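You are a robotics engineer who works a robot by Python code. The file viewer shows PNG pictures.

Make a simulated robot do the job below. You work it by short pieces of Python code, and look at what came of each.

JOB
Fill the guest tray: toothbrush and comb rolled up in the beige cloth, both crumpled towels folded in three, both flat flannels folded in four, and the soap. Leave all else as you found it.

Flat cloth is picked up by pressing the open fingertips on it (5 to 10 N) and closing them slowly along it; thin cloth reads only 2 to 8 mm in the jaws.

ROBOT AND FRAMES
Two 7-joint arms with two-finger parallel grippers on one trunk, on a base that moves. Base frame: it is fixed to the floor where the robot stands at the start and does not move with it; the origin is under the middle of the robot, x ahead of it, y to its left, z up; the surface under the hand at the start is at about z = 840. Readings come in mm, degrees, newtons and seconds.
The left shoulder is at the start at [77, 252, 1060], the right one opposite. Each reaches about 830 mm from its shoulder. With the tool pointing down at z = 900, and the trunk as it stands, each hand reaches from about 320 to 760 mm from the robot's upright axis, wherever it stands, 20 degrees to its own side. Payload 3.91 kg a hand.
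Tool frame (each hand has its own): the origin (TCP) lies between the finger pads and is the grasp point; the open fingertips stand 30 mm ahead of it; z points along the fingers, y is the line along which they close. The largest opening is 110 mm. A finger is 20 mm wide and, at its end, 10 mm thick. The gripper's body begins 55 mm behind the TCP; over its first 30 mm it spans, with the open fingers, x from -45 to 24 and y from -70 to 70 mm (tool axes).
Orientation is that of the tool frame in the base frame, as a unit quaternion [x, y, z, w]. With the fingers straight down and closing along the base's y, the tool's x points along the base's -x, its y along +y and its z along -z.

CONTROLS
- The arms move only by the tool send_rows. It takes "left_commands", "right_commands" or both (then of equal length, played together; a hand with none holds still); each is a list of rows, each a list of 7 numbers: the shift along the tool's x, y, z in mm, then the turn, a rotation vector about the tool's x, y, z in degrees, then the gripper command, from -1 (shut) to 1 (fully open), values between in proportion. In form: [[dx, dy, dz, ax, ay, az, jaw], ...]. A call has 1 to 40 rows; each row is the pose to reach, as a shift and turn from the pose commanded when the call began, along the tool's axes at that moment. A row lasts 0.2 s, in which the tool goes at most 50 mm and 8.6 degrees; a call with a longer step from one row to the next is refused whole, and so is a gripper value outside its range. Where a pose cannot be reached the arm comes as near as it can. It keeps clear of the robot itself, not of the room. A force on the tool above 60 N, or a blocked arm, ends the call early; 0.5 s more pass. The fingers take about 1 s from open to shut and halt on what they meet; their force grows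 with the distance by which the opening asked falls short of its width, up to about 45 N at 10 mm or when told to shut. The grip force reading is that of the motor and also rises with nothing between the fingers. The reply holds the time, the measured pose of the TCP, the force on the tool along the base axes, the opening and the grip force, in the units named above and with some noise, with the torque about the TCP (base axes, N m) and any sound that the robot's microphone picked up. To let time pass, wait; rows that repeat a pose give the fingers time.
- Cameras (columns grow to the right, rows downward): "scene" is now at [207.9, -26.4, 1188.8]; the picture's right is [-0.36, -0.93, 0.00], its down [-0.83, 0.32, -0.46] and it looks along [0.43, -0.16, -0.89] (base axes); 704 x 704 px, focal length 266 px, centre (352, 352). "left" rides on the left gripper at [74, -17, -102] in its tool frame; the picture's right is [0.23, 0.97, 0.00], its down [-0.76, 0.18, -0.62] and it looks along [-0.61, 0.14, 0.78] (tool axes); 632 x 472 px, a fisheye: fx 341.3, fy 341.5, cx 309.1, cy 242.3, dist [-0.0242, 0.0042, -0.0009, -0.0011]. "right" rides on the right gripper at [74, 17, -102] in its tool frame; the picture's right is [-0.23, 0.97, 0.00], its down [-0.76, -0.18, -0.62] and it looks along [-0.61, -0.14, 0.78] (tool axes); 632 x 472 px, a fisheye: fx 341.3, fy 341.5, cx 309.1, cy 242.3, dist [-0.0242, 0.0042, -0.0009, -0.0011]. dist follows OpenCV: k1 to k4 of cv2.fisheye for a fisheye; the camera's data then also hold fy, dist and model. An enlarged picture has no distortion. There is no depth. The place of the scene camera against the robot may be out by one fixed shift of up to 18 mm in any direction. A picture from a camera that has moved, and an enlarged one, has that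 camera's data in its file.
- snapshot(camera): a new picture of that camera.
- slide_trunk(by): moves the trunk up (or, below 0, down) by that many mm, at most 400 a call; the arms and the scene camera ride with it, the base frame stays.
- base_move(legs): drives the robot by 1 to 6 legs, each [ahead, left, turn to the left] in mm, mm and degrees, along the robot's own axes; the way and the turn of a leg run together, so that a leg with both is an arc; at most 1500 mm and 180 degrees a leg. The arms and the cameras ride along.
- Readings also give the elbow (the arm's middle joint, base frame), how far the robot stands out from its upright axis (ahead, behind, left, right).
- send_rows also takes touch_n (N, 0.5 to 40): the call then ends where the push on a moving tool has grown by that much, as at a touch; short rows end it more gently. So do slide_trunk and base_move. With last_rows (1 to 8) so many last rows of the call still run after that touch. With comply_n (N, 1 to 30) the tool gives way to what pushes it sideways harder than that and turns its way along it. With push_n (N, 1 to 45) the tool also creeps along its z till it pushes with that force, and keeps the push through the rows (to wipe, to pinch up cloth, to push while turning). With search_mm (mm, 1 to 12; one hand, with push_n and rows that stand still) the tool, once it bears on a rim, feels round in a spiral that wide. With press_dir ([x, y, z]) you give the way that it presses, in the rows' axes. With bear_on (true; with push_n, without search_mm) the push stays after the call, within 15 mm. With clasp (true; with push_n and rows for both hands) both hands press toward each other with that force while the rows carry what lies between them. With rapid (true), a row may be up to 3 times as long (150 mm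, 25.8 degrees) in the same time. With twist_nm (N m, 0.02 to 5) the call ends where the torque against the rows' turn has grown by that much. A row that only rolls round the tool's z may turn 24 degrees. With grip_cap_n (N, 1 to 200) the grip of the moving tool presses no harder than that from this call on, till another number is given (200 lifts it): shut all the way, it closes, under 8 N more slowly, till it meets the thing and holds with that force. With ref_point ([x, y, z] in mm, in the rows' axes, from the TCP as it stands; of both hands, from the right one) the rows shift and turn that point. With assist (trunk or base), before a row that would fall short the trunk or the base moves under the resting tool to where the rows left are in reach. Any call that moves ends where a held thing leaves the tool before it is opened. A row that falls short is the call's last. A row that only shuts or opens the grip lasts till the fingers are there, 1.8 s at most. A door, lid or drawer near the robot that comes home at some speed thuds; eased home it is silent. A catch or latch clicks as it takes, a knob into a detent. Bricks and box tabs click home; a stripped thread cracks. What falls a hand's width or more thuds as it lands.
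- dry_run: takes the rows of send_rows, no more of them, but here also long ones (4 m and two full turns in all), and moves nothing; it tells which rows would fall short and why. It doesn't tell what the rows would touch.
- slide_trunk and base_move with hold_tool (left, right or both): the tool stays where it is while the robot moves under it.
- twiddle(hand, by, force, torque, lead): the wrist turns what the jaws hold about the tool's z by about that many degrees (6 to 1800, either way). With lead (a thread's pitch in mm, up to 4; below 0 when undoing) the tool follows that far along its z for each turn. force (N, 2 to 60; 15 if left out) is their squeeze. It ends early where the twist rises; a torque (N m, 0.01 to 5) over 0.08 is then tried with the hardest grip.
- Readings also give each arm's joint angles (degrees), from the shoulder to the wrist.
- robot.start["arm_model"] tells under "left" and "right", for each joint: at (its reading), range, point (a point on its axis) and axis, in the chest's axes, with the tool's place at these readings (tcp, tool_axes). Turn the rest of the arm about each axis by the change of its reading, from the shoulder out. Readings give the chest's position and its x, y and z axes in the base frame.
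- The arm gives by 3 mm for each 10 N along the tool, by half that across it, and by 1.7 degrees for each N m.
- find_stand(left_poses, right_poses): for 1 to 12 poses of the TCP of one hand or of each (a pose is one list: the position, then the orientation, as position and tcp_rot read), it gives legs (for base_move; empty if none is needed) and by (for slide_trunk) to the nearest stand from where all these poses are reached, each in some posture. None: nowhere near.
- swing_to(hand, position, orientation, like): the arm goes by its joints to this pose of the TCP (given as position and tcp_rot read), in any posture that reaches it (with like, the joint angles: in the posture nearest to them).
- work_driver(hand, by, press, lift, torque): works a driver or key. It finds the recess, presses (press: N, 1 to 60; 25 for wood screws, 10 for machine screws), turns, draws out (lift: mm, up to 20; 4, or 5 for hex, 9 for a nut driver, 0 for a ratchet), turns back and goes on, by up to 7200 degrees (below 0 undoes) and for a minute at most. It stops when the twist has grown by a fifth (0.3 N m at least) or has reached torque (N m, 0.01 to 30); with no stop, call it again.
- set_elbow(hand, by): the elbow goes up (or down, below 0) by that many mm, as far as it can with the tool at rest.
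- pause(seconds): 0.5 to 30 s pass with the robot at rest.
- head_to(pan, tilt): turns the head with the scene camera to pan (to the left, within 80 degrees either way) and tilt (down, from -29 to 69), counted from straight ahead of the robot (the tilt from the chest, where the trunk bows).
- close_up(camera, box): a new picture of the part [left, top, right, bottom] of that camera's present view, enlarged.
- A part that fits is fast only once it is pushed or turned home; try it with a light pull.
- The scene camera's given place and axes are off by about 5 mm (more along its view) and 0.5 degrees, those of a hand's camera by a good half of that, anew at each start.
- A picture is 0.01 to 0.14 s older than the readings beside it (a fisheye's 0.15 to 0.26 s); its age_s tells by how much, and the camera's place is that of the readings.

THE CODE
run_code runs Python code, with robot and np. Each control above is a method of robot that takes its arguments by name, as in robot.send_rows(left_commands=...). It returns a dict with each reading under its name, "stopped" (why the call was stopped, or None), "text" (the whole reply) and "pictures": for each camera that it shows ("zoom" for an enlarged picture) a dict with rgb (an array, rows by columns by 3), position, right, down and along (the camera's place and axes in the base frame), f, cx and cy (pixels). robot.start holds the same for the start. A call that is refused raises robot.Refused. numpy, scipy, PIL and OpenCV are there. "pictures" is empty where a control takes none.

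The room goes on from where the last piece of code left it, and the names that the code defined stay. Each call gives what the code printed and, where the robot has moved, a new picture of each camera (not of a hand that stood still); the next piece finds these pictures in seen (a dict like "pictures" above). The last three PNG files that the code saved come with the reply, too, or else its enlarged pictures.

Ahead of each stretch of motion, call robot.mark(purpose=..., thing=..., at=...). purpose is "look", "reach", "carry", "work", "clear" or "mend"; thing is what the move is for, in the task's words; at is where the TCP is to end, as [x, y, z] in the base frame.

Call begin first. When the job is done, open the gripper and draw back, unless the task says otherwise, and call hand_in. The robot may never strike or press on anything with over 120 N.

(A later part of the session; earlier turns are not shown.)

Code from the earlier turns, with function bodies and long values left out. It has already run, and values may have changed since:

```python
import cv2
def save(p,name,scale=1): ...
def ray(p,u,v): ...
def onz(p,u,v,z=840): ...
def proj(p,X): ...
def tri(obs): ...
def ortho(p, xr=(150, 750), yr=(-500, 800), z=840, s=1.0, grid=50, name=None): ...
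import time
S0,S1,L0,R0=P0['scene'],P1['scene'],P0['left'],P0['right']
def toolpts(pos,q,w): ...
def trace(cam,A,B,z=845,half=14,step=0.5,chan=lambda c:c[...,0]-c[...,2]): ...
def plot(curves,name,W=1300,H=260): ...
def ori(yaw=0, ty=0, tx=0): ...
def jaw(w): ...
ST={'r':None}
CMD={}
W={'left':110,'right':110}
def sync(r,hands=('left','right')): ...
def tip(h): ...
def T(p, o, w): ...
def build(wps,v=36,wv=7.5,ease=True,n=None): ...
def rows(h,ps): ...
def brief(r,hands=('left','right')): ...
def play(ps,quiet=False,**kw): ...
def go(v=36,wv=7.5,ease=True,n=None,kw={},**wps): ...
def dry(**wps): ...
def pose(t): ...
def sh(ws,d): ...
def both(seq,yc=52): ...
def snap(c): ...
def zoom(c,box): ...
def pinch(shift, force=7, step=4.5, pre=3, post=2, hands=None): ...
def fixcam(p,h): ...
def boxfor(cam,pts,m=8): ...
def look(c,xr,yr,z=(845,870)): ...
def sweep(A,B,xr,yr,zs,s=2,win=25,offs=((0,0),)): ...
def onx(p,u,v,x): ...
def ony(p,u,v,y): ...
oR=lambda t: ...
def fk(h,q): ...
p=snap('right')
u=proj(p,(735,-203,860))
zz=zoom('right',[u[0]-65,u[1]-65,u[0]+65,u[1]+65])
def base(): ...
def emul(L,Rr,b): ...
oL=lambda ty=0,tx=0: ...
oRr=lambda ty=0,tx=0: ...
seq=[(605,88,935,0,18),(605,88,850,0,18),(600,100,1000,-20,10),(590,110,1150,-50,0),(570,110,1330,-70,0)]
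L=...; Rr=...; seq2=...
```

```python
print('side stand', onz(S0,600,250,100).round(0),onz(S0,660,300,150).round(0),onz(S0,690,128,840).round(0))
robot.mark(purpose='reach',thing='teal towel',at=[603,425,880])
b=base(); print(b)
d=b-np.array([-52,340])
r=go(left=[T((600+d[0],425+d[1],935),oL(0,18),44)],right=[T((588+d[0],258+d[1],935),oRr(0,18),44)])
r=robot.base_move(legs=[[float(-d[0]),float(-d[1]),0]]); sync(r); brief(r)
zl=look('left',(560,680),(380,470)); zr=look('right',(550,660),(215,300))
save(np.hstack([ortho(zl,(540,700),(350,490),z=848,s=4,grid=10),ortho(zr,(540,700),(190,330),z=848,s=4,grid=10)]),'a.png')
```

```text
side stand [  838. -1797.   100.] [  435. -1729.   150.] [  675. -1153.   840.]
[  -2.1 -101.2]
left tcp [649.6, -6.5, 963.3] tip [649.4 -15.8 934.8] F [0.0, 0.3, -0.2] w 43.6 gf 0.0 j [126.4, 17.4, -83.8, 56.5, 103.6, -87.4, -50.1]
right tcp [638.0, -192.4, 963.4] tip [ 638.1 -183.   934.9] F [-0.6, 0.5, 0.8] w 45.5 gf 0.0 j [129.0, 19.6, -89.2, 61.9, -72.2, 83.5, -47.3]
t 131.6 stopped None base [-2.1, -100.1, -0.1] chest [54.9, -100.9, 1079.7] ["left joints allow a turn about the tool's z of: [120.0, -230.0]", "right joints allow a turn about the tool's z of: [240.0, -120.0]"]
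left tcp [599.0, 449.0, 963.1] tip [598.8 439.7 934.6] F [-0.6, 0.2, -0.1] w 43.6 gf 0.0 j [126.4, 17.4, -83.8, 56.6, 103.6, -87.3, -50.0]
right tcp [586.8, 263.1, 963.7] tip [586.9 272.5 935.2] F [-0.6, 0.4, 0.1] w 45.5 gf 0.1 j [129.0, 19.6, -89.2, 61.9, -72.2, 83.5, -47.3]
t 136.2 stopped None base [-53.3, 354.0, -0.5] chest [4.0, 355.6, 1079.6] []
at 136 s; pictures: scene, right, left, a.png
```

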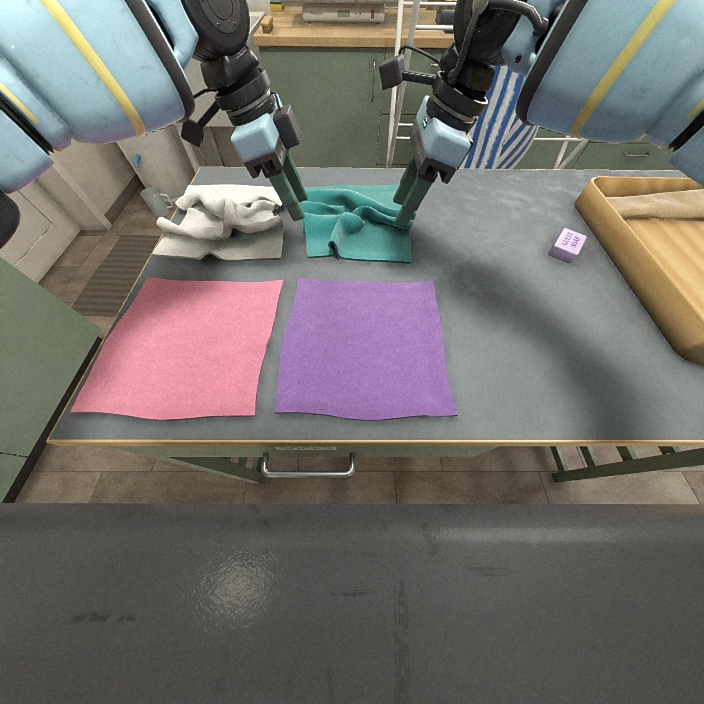

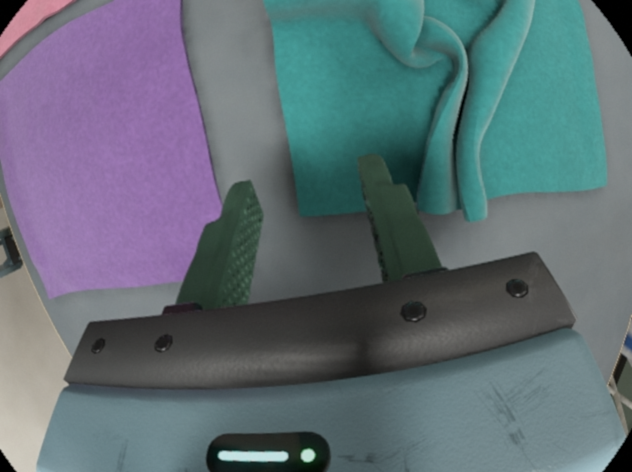

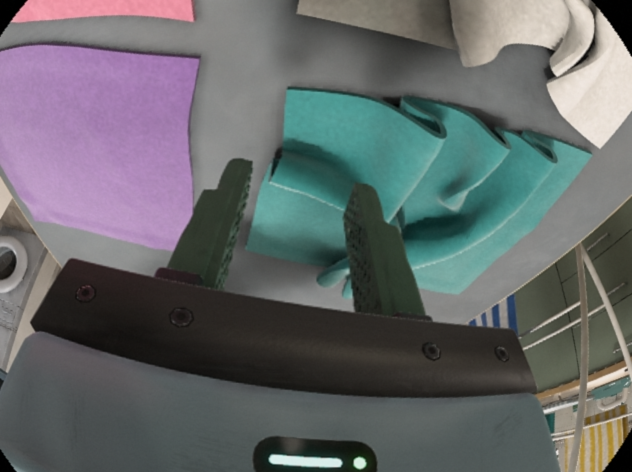

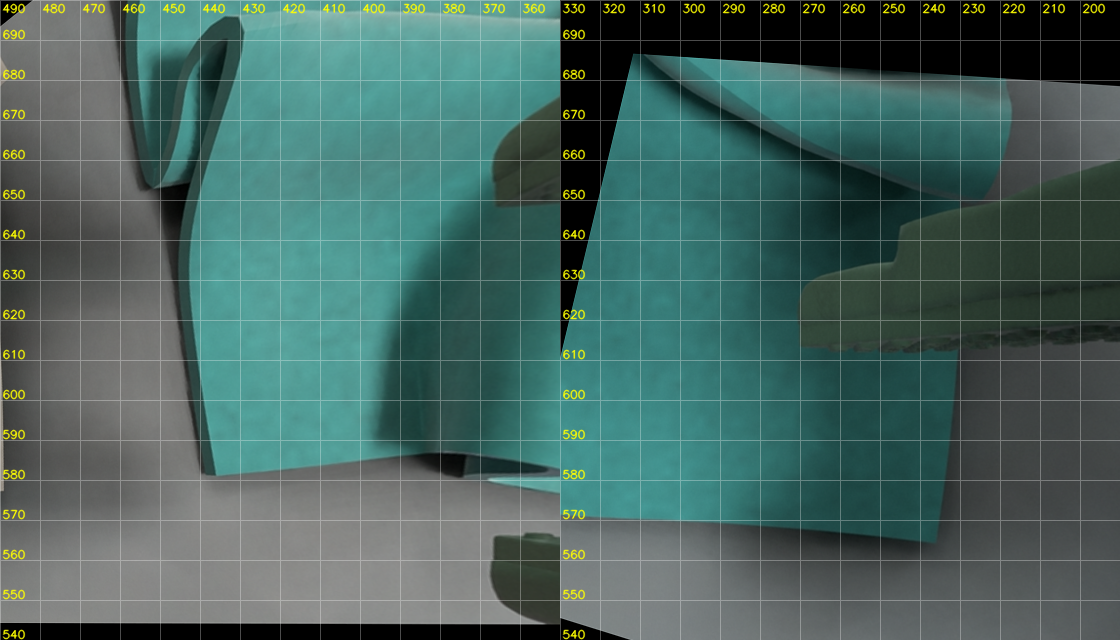

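```python
go(left=[T((609,423,885),oL(0,18),42),T((610,421,854),oL(0,18),42)],right=[T((592,256,885),oRr(0,18),42),T((593,254,854),oRr(0,18),42)],v=[24,14],kw=dict(quiet=True))
def pinch(shift,force=8,step=4.5,pre=3,post=2,wend=12.5):
    hs=list(shift); w0=max(W[h] for h in hs); n=max(2,int(np.ceil((w0-wend)/step)))
    ps={}
    for h in hs:
        p,o=CMD[h]; d=np.array(shift[h],float); ws=list(np.linspace(W[h],wend,n+1)[1:])+[0]
        ps[h]=[(p,o,W[h])]*pre+[(p+d*min(1,(W[h]-w)/(W[h]-8)),o,w) for w in ws]+[(p+d,o,0)]*post
    pds=[CMD[h][1].inv().apply([0,0,-1]) for h in hs]
    kw=dict(push_n=force)
    if pds[-1][2]<0.995 and np.linalg.norm(pds[0]-pds[-1])<0.1: kw['press_dir']=[float(a) for a in pds[-1]]
    return play(ps,**kw)
r=pinch({'left':(0,0,0),'right':(0,0,0)})
a=zoom('right',[220,110,400,270]); save(a['rgb'][::-1,::-1].copy(),'a.png')
a=zoom('left',[210,110,390,270]); save(a['rgb'][::-1,::-1].copy(),'b.png')
```

```text
left tcp [610.2, 427.9, 878.8] tip [610.3 418.6 850.3] F [-0.4, 1.3, 9.8] w 5.3 gf 10.1 j [118.2, 13.4, -83.9, 52.1, 98.1, -80.5, -52.6]
right tcp [592.4, 247.8, 878.3] tip [592.5 257.1 849.8] F [-0.1, 0.0, 8.0] w 5.5 gf 10.0 j [121.2, 21.3, -90.9, 62.2, -76.1, 76.9, -51.2]
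t 146.0 stopped None base [-53.3, 354.2, -0.5] chest [2.6, 356.5, 1079.6] ["left joints allow a turn about the tool's z of: [120.0, -220.0]", "right joints allow a turn about the tool's z of: [230.0, -120.0]"]
at 146 s; pictures: scene, right, left, a.png, b.png
```

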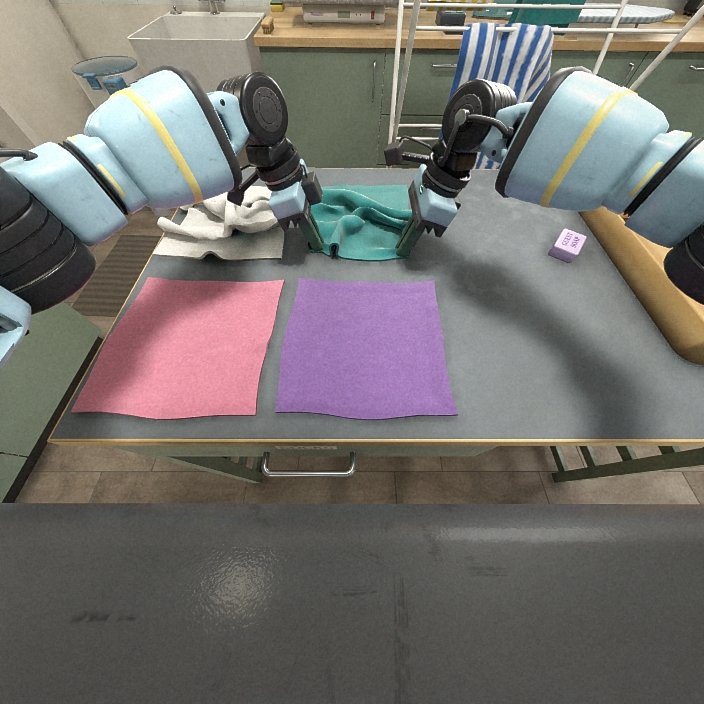

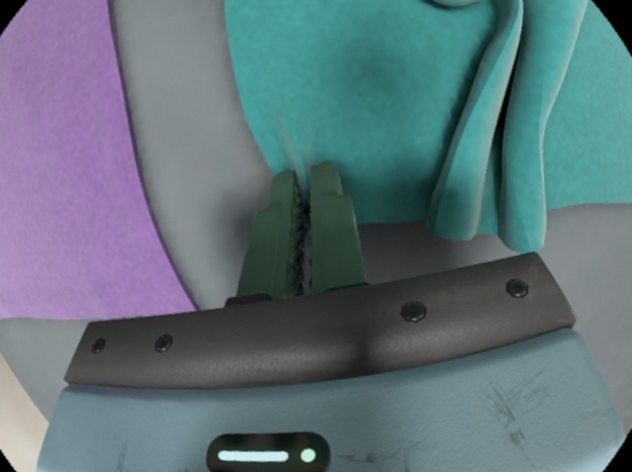

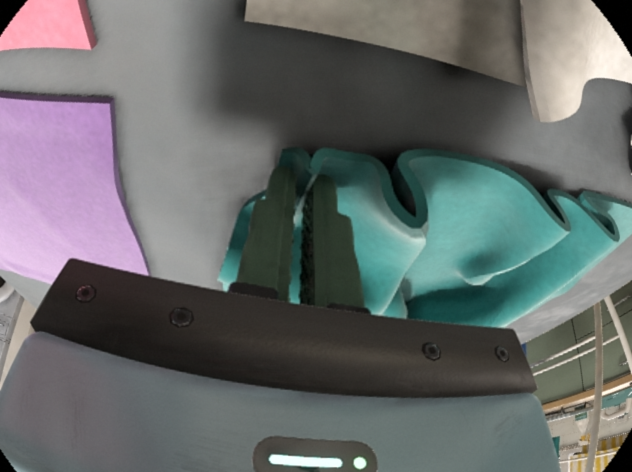

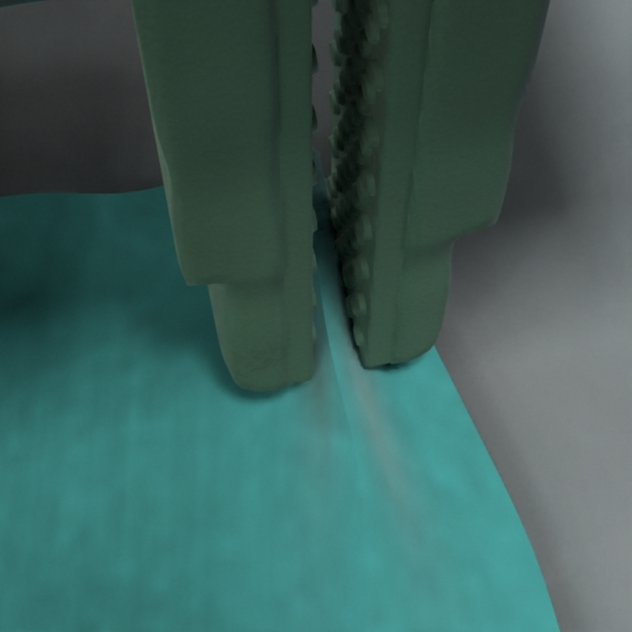

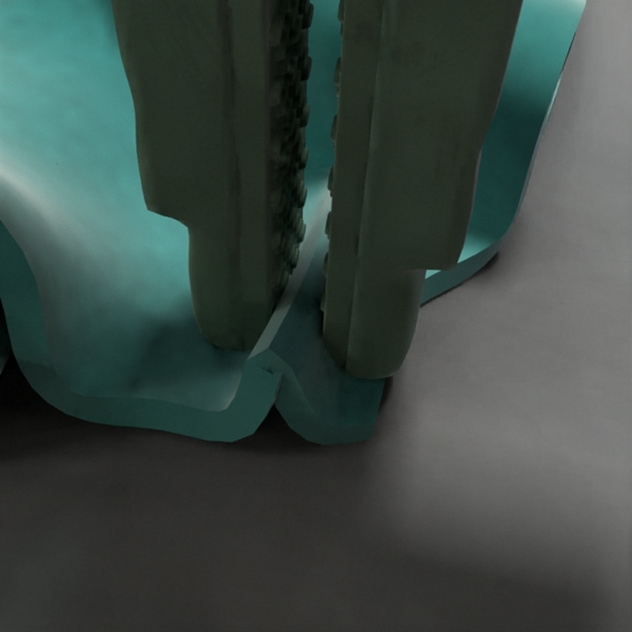

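```python
robot.mark(purpose='carry',thing='teal towel',at=[560,450,1340])
r=go(left=[T((608,421,872),oL(0,18),0),T((598,435,930),oL(-6,14),0),T((590,447,1000),oL(-18,8),0)],right=[T((592,256,872),oRr(0,18),0),T((591,249,930),oRr(-6,14),0),T((590,245,1000),oRr(-18,8),0)],v=[12,20,24])
sync(r)
save(zoom('scene',[240,100,480,300]),'a.png',1.4)
```

```text
left tcp [581.6, 450.7, 1022.5] tip [590.6 446.5 994.2] F [0.0, 0.2, -0.5] w 4.8 gf 7.5 j [132.8, 22.8, -84.0, 77.4, 88.0, -85.6, -35.6]
right tcp [581.9, 241.7, 1023.1] tip [591.  245.7 994.8] F [-0.5, 0.4, 0.3] w 4.9 gf 8.5 j [137.4, 25.4, -91.2, 78.7, -86.8, 81.3, -37.1]
t 148.5 stopped None base [-53.3, 354.2, -0.5] chest [3.8, 356.5, 1079.9] ["left joints allow a turn about the tool's z of: [130.0, -200.0]", "right joints allow a turn about the tool's z of: [210.0, -130.0]"]
at 149 s; pictures: scene, right, left, a.png
```

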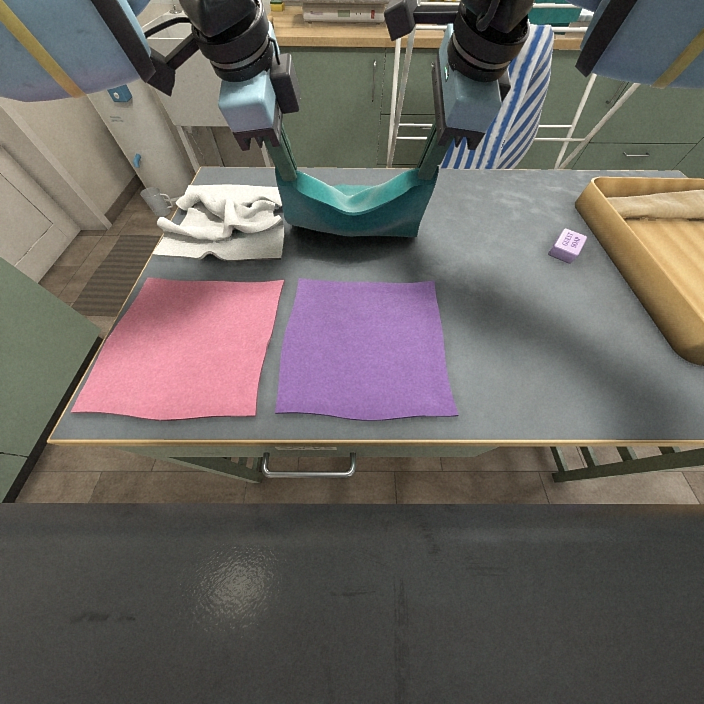

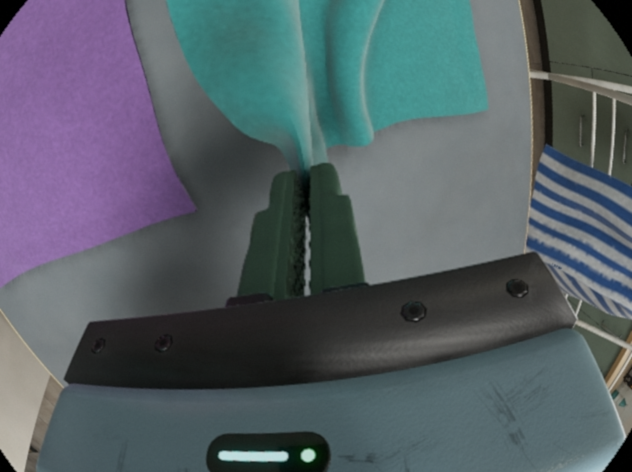

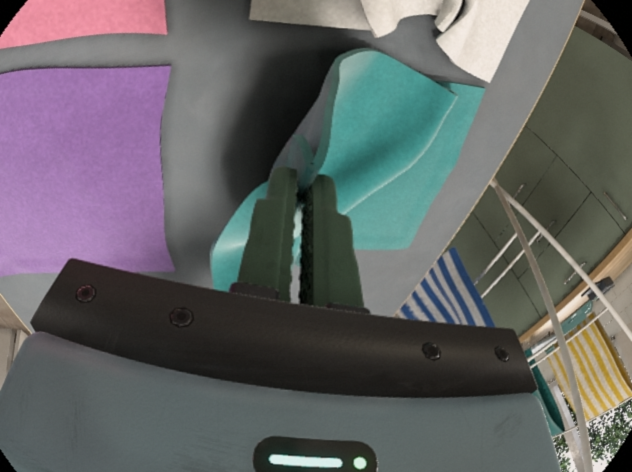

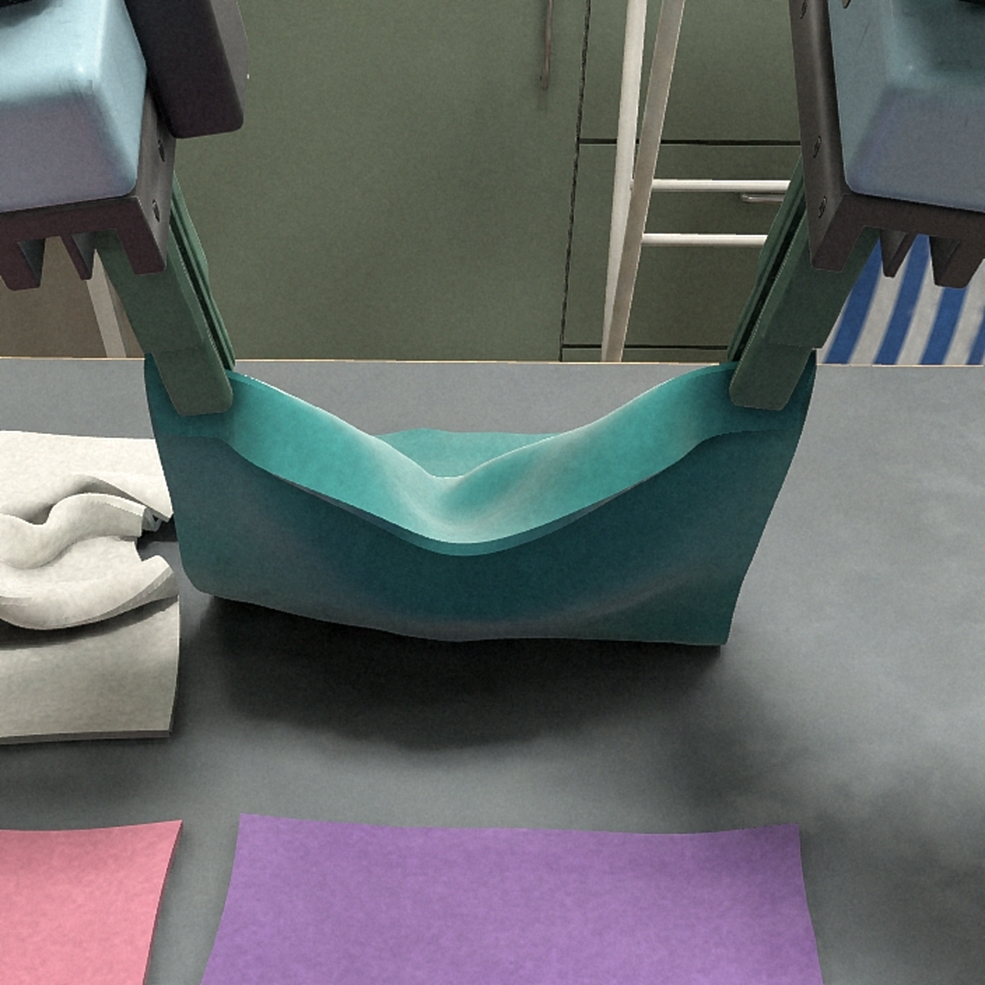

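```python
r=go(left=[T((600,452,1100),oL(-35,3),0),T((605,454,1200),oL(-50,0),0),T((600,455,1290),oL(-62,0),0)],right=[T((600,241,1100),oRr(-35,3),0),T((605,239,1200),oRr(-50,0),0),T((600,238,1290),oRr(-62,0),0)],v=26,kw=dict(grip_cap_n=200))
```

```text
left tcp [572.8, 453.7, 1304.3] tip [ 599.3  453.8 1290.3] F [0.0, -0.1, -0.5] w 4.5 gf 7.1 j [155.7, 21.1, -80.2, 81.1, 64.0, -85.3, -30.9]
right tcp [574.0, 237.9, 1304.0] tip [ 600.5  238.  1289.9] F [-0.6, 1.1, 0.1] w 4.8 gf 7.4 j [155.9, 24.0, -80.8, 82.3, -114.6, 83.8, -32.6]
t 152.1 stopped None base [-53.3, 354.2, -0.5] chest [4.1, 356.5, 1079.5] ["left joints allow a turn about the tool's z of: [140.0, -250.0]", "right joints allow a turn about the tool's z of: [230.0, -140.0]"]
at 152 s; pictures: scene, right, left
```

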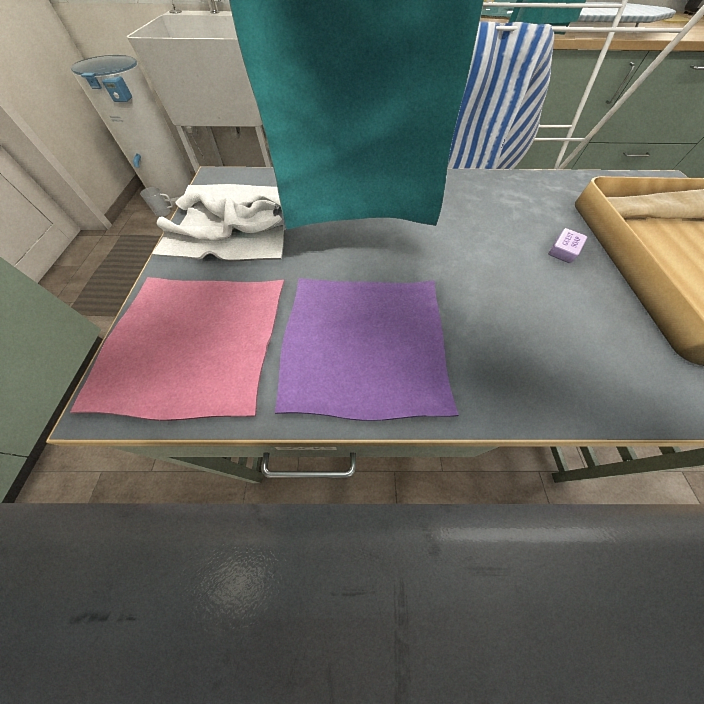

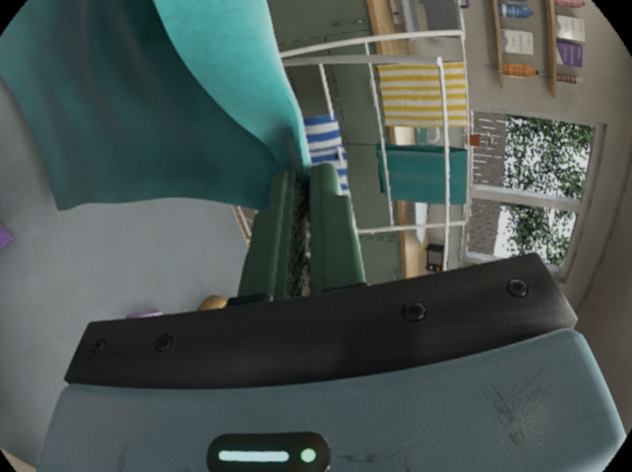

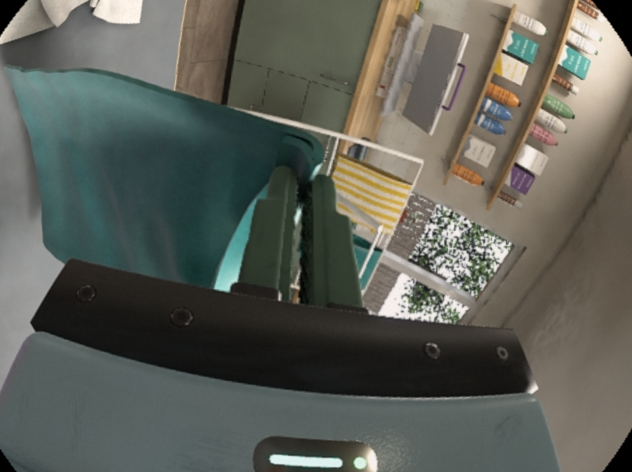

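```python
La,Ra,Sa=fixcam(snap('left'),'left'),fixcam(snap('right'),'right'),snap('scene')
zs=zoom('scene',[270,140,460,260]); save(zs,'a.png',1.3)
save(La,'b.png',2); save(Ra,'c.png',2)
print('BR',tri([(Sa,438,226),(Ra,58,209)]),tri([(Sa,438,226),(La,43,250)]))
print('BL',tri([(Sa,287,227),(La,5,66)]))
print([onx(Sa,u,v,610).round(0) for u,v in[(287,227),(340,221),(385,218),(438,226),(232,2),(480,2)]])
```

```text
BR (array([586.70284554, 202.71778605, 905.48320492]), [0.8545067517257692, 0.8545067517258518]) (array([584.80159795, 198.55082198, 911.12188814]), [5.722645956766575, 5.72264595676658])
BL (array([579.39837834, 466.7526707 , 909.75209831]), [0.765446228604857, 0.7654462286048703])
[array([610., 476., 888.]), array([610., 376., 900.]), array([610., 294., 906.]), array([610., 193., 889.]), array([ 610.,  478., 1144.]), array([ 610.,  221., 1144.])]
at 155 s; pictures: a.png, b.png, c.png
```

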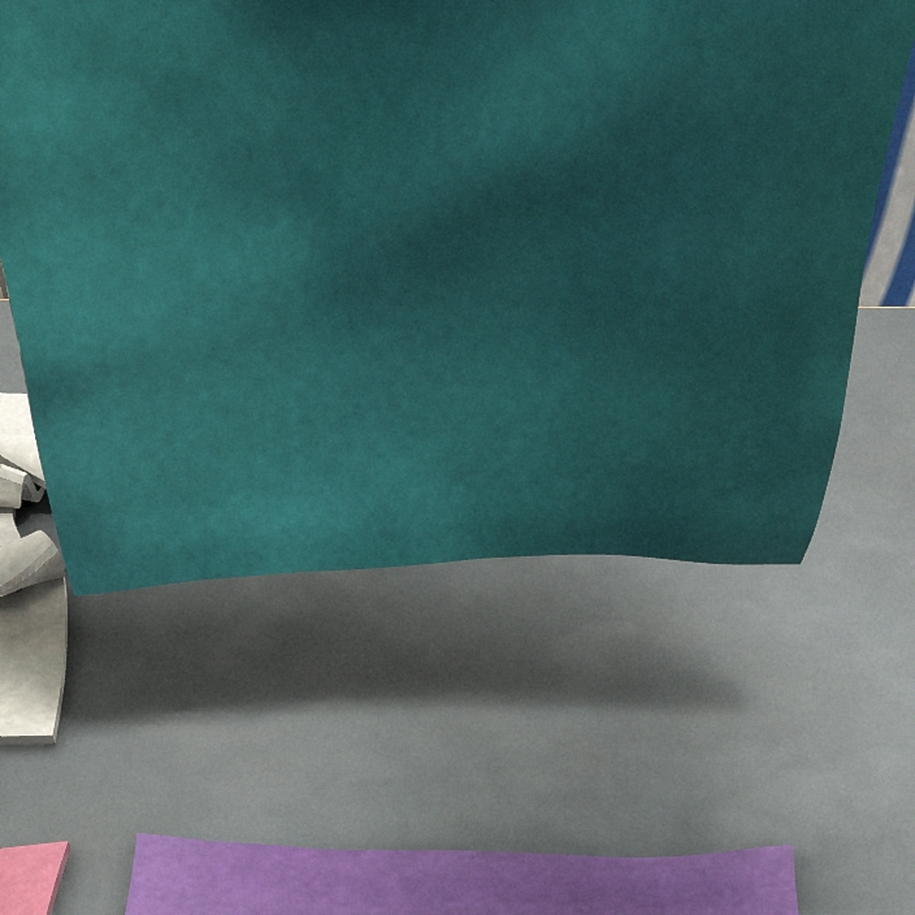

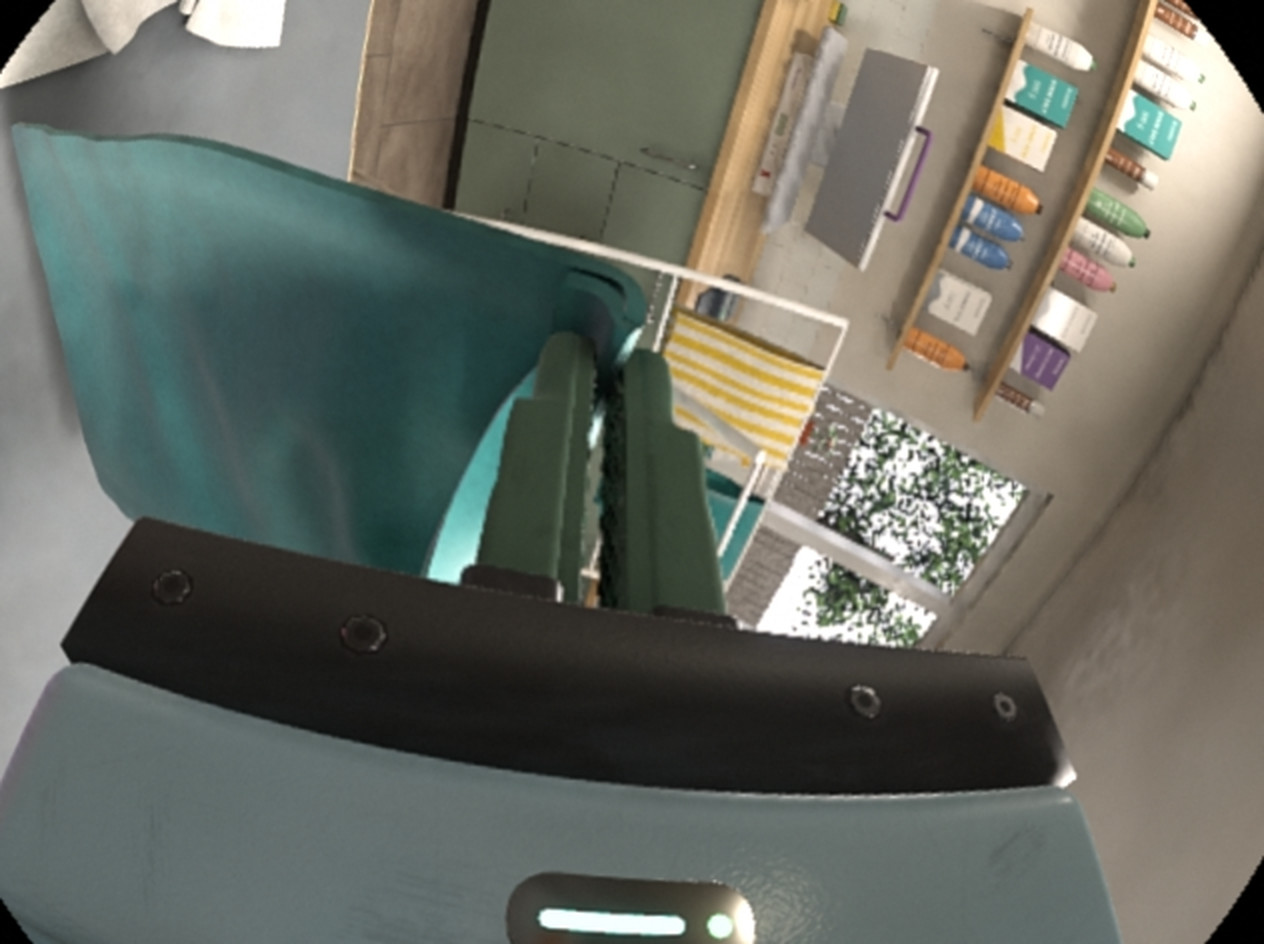

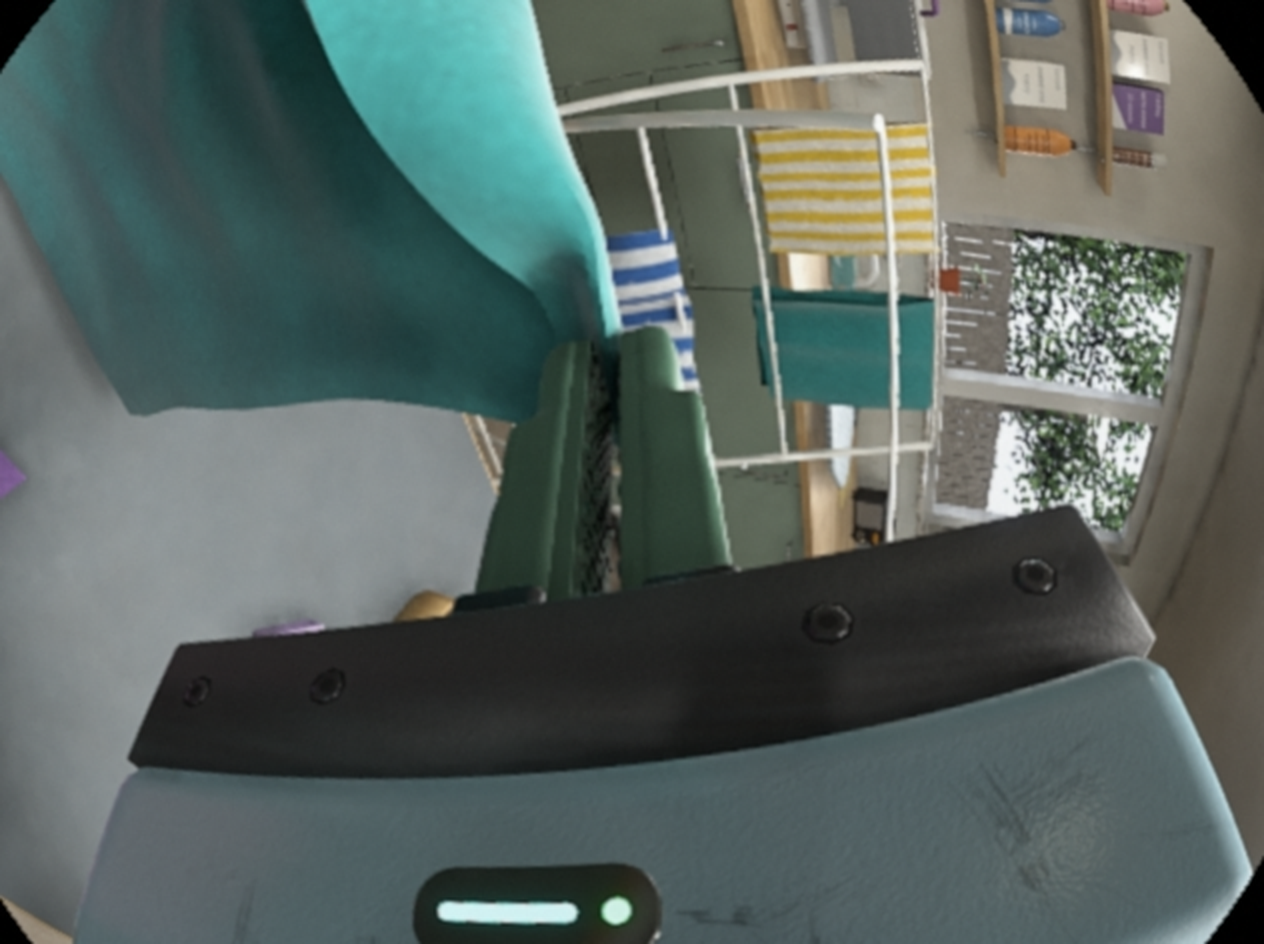

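```python
robot.mark(purpose='carry',thing='teal towel',at=[475,-207,1330])
r=go(left=[T((640,454,1315),oL(-65,0),0)],right=[T((638,238,1315),oRr(-65,0),0)],v=16,kw=dict(quiet=True))
b=base(); tgt=np.array([-203,-305]); d=tgt-b
hd=np.radians(r['robot x, y, heading'][2]); dl=np.array([[np.cos(hd),np.sin(hd)],[-np.sin(hd),np.cos(hd)]])@d
r=robot.base_move(legs=[[float(dl[0]),float(dl[1])*0.98,0]]); sync(r); brief(r)
```

```text
left tcp [460.7, -211.8, 1328.4] tip [ 487.9 -212.  1315.8] F [-0.1, -0.2, -0.5] w 4.5 gf 6.7 j [155.4, 16.5, -80.3, 69.1, 61.3, -80.0, -37.4]
right tcp [455.9, -427.0, 1327.7] tip [ 483.1 -427.3 1315.1] F [-0.5, 1.4, 0.3] w 4.8 gf 6.8 j [155.7, 19.9, -81.2, 71.6, -117.1, 78.4, -37.9]
t 162.5 stopped None base [-204.8, -299.2, -1.0] chest [-149.4, -298.5, 1079.2] []
at 163 s; pictures: scene, right, left
```

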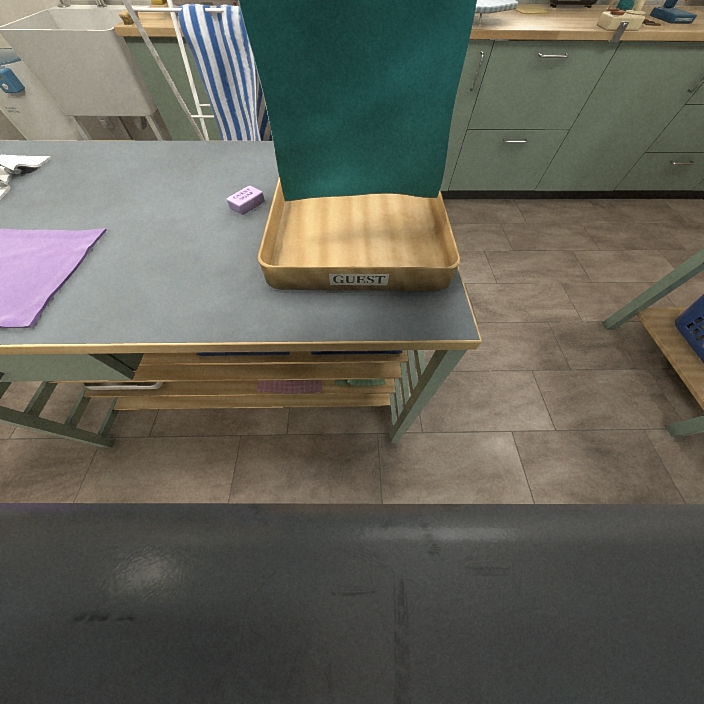

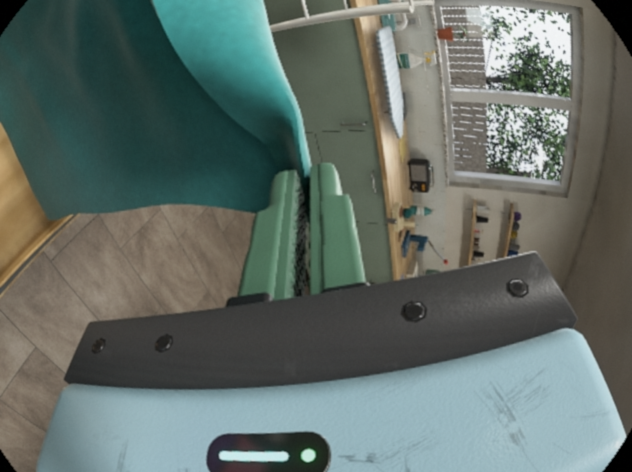

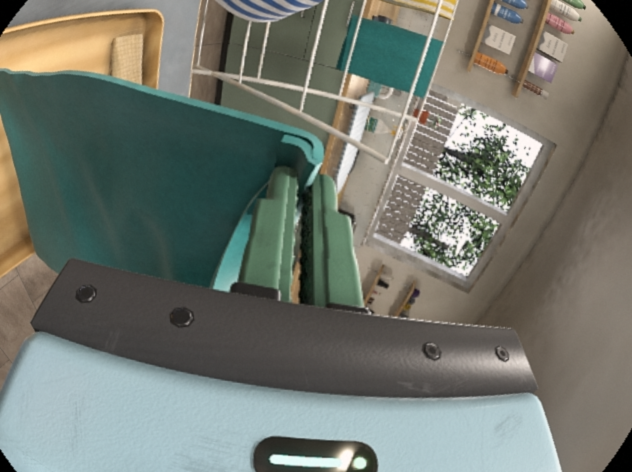

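```python
def chain_sim(path,L=392.,n=24,Lb=20.,th=5.,mu=0.45,muc=0.6,zf=850.,ang0=None,sub=60,tail=0):
    # 2D bead chain hung from a pinch; path: list of (x,z,tilt) per 0.2 s
    h=L/n; g=9810.; dt=0.2/sub/4; B=Lb**3*g
    def top(p):
        a=np.radians(p[2]); d=np.array([-np.sin(a),-np.cos(a)]); return np.array(p[:2])-6*d,d
    p0,d=top(path[0]); X=np.array([p0+[10*min(i,1),-h*i] for i in range(n+1)]); V=np.zeros_like(X)
    pts=[path[0]]*4+list(path)+[path[-1]]*3
    I,J=np.meshgrid(np.arange(n+1),np.arange(n),indexing='ij'); far=(I<J-1)|(I>J+2)
    for a,b in zip(pts,pts[1:]):
        for k in range(sub*4):
            p=np.array(a)+(np.array(b)-np.array(a))*(k+1)/(sub*4); p0,d=top(p)
            E=np.diff(X,axis=0); th_=np.arctan2(E[:,1],E[:,0]); k_=np.diff(np.unwrap(np.r_[np.arctan2(d[1],d[0]),th_]))
            M=B*k_/h; Nn=np.c_[-E[:,1],E[:,0]]/h**2; dM=(np.r_[M[1:],0]-M)[:,None]*Nn
            F=np.zeros_like(X); F[1:]+=dM; F[:-1]-=dM
            V+=dt*(F/h+[0,-g]); V*=1-dt*6; P=X+dt*V
            for it in range(6):
                P[0]=p0
                for s0 in (0,1):
                    i=np.arange(s0,n,2); e=P[i+1]-P[i]; l=np.linalg.norm(e,axis=1)[:,None]; c=(l-h)/l*e
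                    w0=np.where(i==0,0,.5)[:,None]; P[i]+=w0*c; P[i+1]-=(1-w0)*c
            e=np.diff(P,axis=0); t=np.clip(((P[:,None]-P[None,:-1])*e).sum(2)/h**2,0,1); D=P[:,None]-(P[None,:-1]+t[...,None]*e); dist=np.linalg.norm(D,axis=2)
            for i,j in zip(*np.nonzero((dist<th)&far)):
                nn=D[i,j]/max(dist[i,j],1e-6); pen=th-dist[i,j]; tt=t[i,j]; rel=(P[i]-X[i])-((1-tt)*(P[j]-X[j])+tt*(P[j+1]-X[j+1])); rt=rel-nn*(rel@nn); l=np.linalg.norm(rt)
                c=(nn*pen-rt*min(1,muc*pen/max(l,1e-9)))*0.4; P[i]+=c; P[j]-=c*(1-tt); P[j+1]-=c*tt
            pen=np.maximum(zf+th/2-P[:,1],0); P[:,1]+=pen; dx=P[:,0]-X[:,0]; P[:,0]-=np.sign(dx)*np.minimum(abs(dx),mu*pen)
            V=(P-X)/dt; X=P
    return X
def polyline(w,step=14):
    w=np.array(w,float); c=np.r_[0,np.cumsum(np.linalg.norm(np.diff(w[:,:2],axis=0),axis=1))]; t=np.linspace(0,c[-1],int(c[-1]/step)+1)
    return np.c_[[np.interp(t,c,w[:,k]) for k in range(3)]].T
def draw(Xs,name):
    im=np.full((200*len(Xs),1200,3),255,np.uint8)
    for k,X in enumerate(Xs):
        for g in range(340,560,10): cv2.line(im,((g-330)*5,k*200),((g-330)*5,k*200+200),(215,215,215) if g%50 else (120,120,120),1)
        cv2.polylines(im,[np.c_[(X[:,0]-330)*5,k*200+195-(X[:,1]-850)*5].astype(np.int32)],False,(0,120,120),3,cv2.LINE_AA)
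    save(im,name)
Sa,Ra,La=snap('scene'),fixcam(snap('right'),'right'),fixcam(snap('left'),'left')
save(Ra,'b.png',2); save(zoom('scene',[250,130,470,300]),'c.png',1.3)
print([onx(Sa,u,v,480).round(0) for u,v in[(285,200),(350,195),(436,196)]],tri([(Sa,436,196),(Ra,50,218)]))
t0=time.time()
w=[(498,1245,-60),(498,1233,-60),(358,1093,-40),(498,953,-25),(386,860,0)]
Xs=[chain_sim(polyline(w),Lb=Lb) for Lb in (12,20,30)]
print(time.time()-t0); draw(Xs,'a.png')
```

```text
[array([ 480., -192.,  927.]), array([ 480., -308.,  934.]), array([ 480., -461.,  931.])] (array([ 474.72642102, -461.01613171,  933.8338482 ]), [1.700103416198581, 1.7001034161987614])
26.086812019348145
at 164 s; pictures: b.png, c.png, a.png
```

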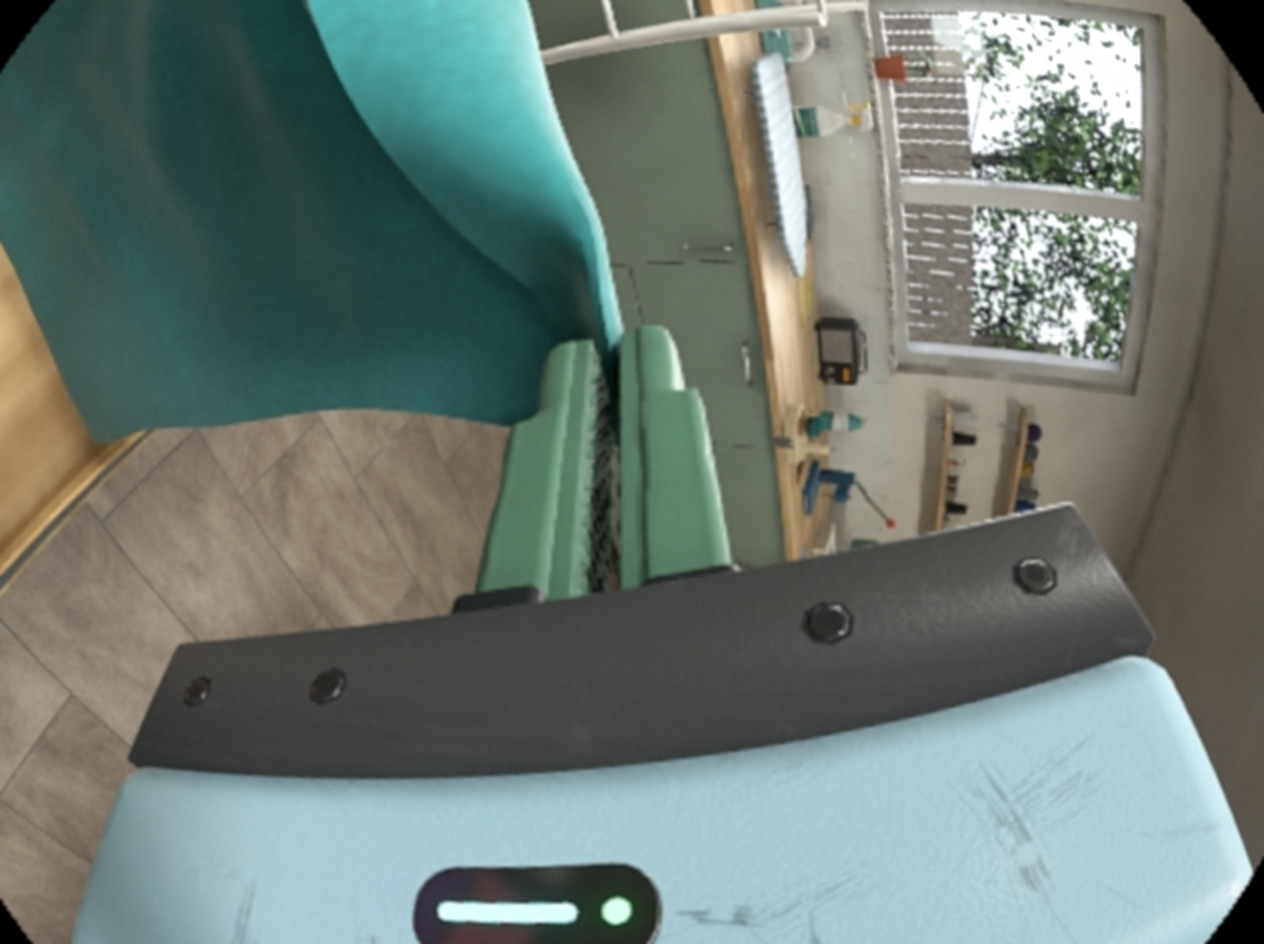

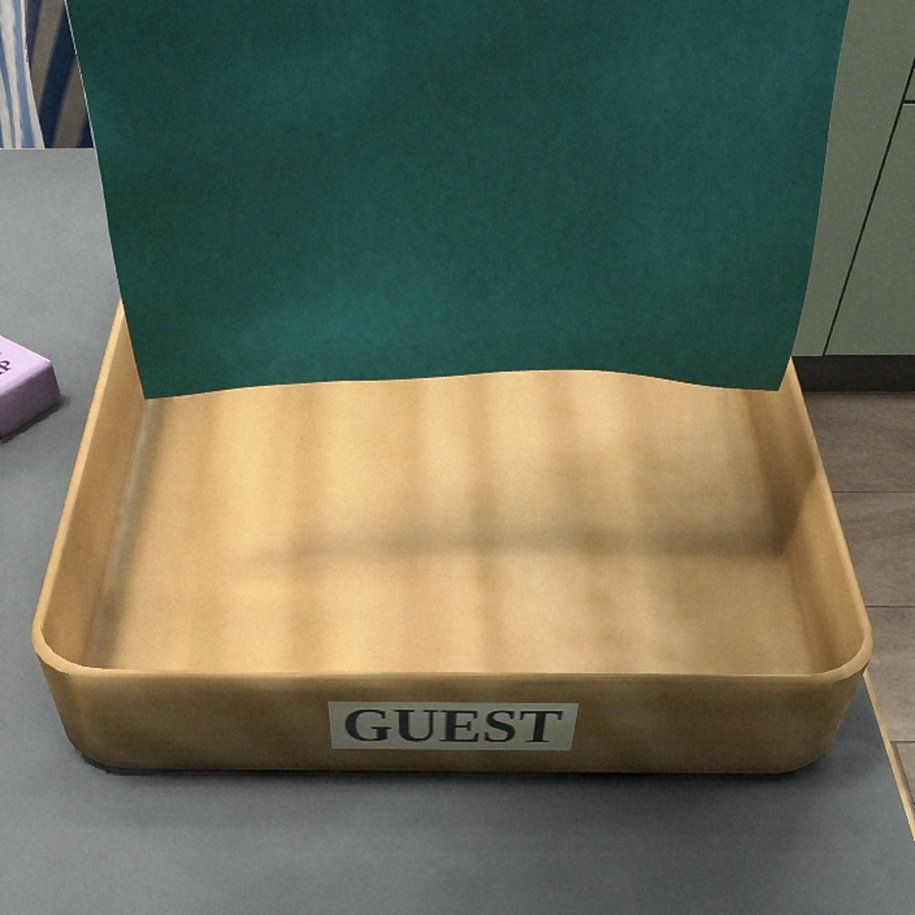

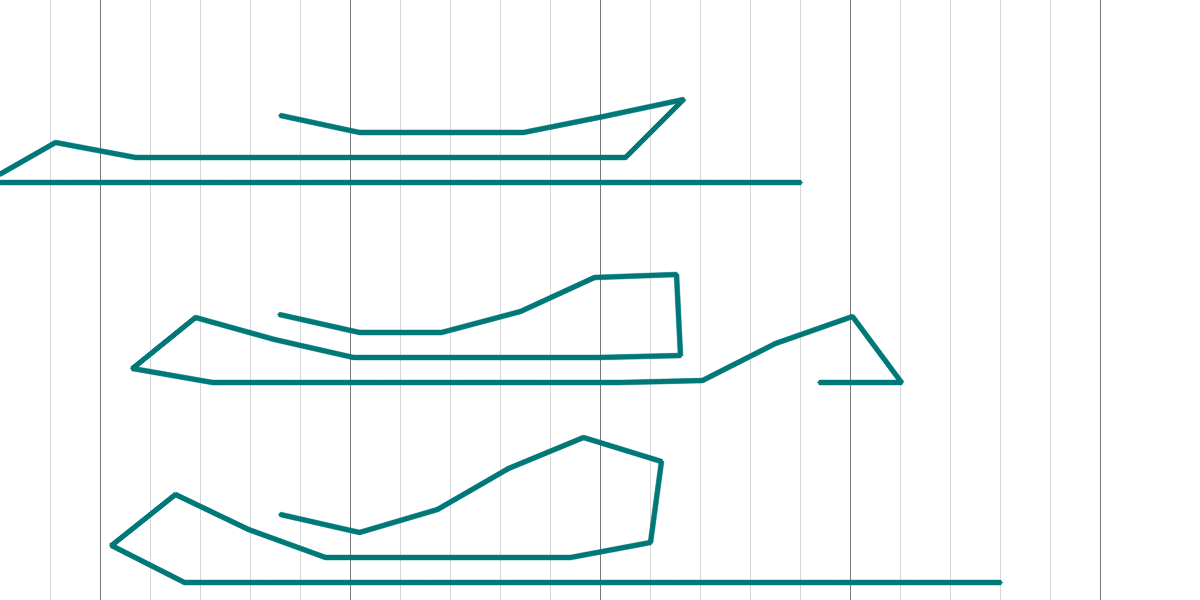

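```python
from scipy.linalg import solve_banded
def chain_sim(path,L=392.,n=24,Lb=20.,th=4.5,mu=0.45,muc=0.6,zf=850.,sub=70,keep=False):
    h=L/n; g=9810.; dt=0.2/sub; B=Lb**3*g
    def top(p):
        a=np.radians(p[2]); d=np.array([-np.sin(a),-np.cos(a)]); return np.array(p[:2])-6*d,d
    p0,d=top(path[0]); X=np.array([p0+[10*min(i,1),-h*i] for i in range(n+1)]); V=np.zeros_like(X)
    pts=[path[0]]*5+list(path)+[path[-1]]*2; w=np.ones(n+1); w[0]=0
    I,J=np.meshgrid(np.arange(n+1),np.arange(n),indexing='ij'); far=(I<J-1)|(I>J+2); hist=[]
    for a,b in zip(pts,pts[1:]):
        for k in range(sub):
            p=np.array(a)+(np.array(b)-np.array(a))*(k+1)/sub; p0,d=top(p)
            E=np.diff(X,axis=0); k_=np.diff(np.r_[np.arctan2(d[1],d[0]),np.arctan2(E[:,1],E[:,0])]); k_=(k_+np.pi)%(2*np.pi)-np.pi
            M=B*k_/h; dM=(np.r_[M[1:],0]-M)[:,None]*np.c_[-E[:,1],E[:,0]]/h**2
            F=np.zeros_like(X); F[1:]+=dM; F[:-1]-=dM
            V+=dt*(F/h+[0,-g]); V*=1-dt*4; P=X+dt*V; P[0]=p0
            for it in range(2):
                e=np.diff(P,axis=0); l=np.hypot(e[:,0],e[:,1]); u=e/l[:,None]; off=-(u[:-1]*u[1:]).sum(1)
                lam=solve_banded((1,1),np.array([np.r_[0,off],w[:-1]+w[1:],np.r_[off,0]]),l-h,check_finite=False)[:,None]*u
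                P[:-1]+=w[:-1,None]*lam; P[1:]-=lam
                if it==1: break
                e=np.diff(P,axis=0); t=np.clip(((P[:,None]-P[None,:-1])*e).sum(2)/h**2,0,1); D=P[:,None]-(P[None,:-1]+t[...,None]*e); dist=np.hypot(D[...,0],D[...,1])
                ii,jj=np.nonzero((dist<th)&far)
                if len(ii):
                    nn=D[ii,jj]/np.maximum(dist[ii,jj],1e-6)[:,None]; pen=(th-dist[ii,jj])[:,None]; tt=t[ii,jj][:,None]; U=P-X
                    rel=U[ii]-((1-tt)*U[jj]+tt*U[jj+1]); rt=rel-nn*(rel*nn).sum(1)[:,None]; lr=np.linalg.norm(rt,axis=1)[:,None]
                    c=(nn*pen-rt*np.minimum(1,muc*pen/np.maximum(lr,1e-9)))*0.3
                    np.add.at(P,ii,c); np.add.at(P,jj,-c*(1-tt)); np.add.at(P,jj+1,-c*tt); P[0]=p0
                pen=np.maximum(zf+th/2-P[:,1],0); P[:,1]+=pen; dx=P[:,0]-X[:,0]; P[:,0]-=np.sign(dx)*np.minimum(abs(dx),mu*pen)
            V=(P-X)/dt; X=P
        hist.append(X.copy())
    return hist if keep else X
def zstat(X):
    n=len(X); return dict(end=X[-1,0].round(0),c1=X[n//2:,0].min().round(0),c2=X[:n*3//5,0].max().round(0))
def trial(w,cases=((15,.45,24),(22,.35,20),(22,.6,24),(30,.45,22)),name='a.png'):
    Xs=[chain_sim(polyline(w),Lb=Lb,mu=mu,n=n) for Lb,mu,n in cases]; print([list(map(float,zstat(X).values())) for X in Xs]); draw(Xs,name)
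t0=time.time()
trial([(515,1250,-60),(495,1230,-60),(440,1200,-55),(362,1112,-40),(380,1095,-40),(515,958,-25),(505,945,-25),(392,868,0)])
trial([(515,1250,-60),(495,1230,-60),(440,1200,-55),(362,1120,-40),(385,1103,-40),(530,950,-25),(510,935,-25),(392,868,0)],name='b.png')
print(time.time()-t0)
```

```text
[[516.0, 353.0, 481.0], [525.0, 367.0, 481.0], [531.0, 368.0, 480.0], [544.0, 366.0, 468.0]]
[[518.0, 355.0, 482.0], [526.0, 367.0, 482.0], [527.0, 366.0, 483.0], [542.0, 364.0, 470.0]]
9.007415533065796
at 164 s; pictures: a.png, b.png
```

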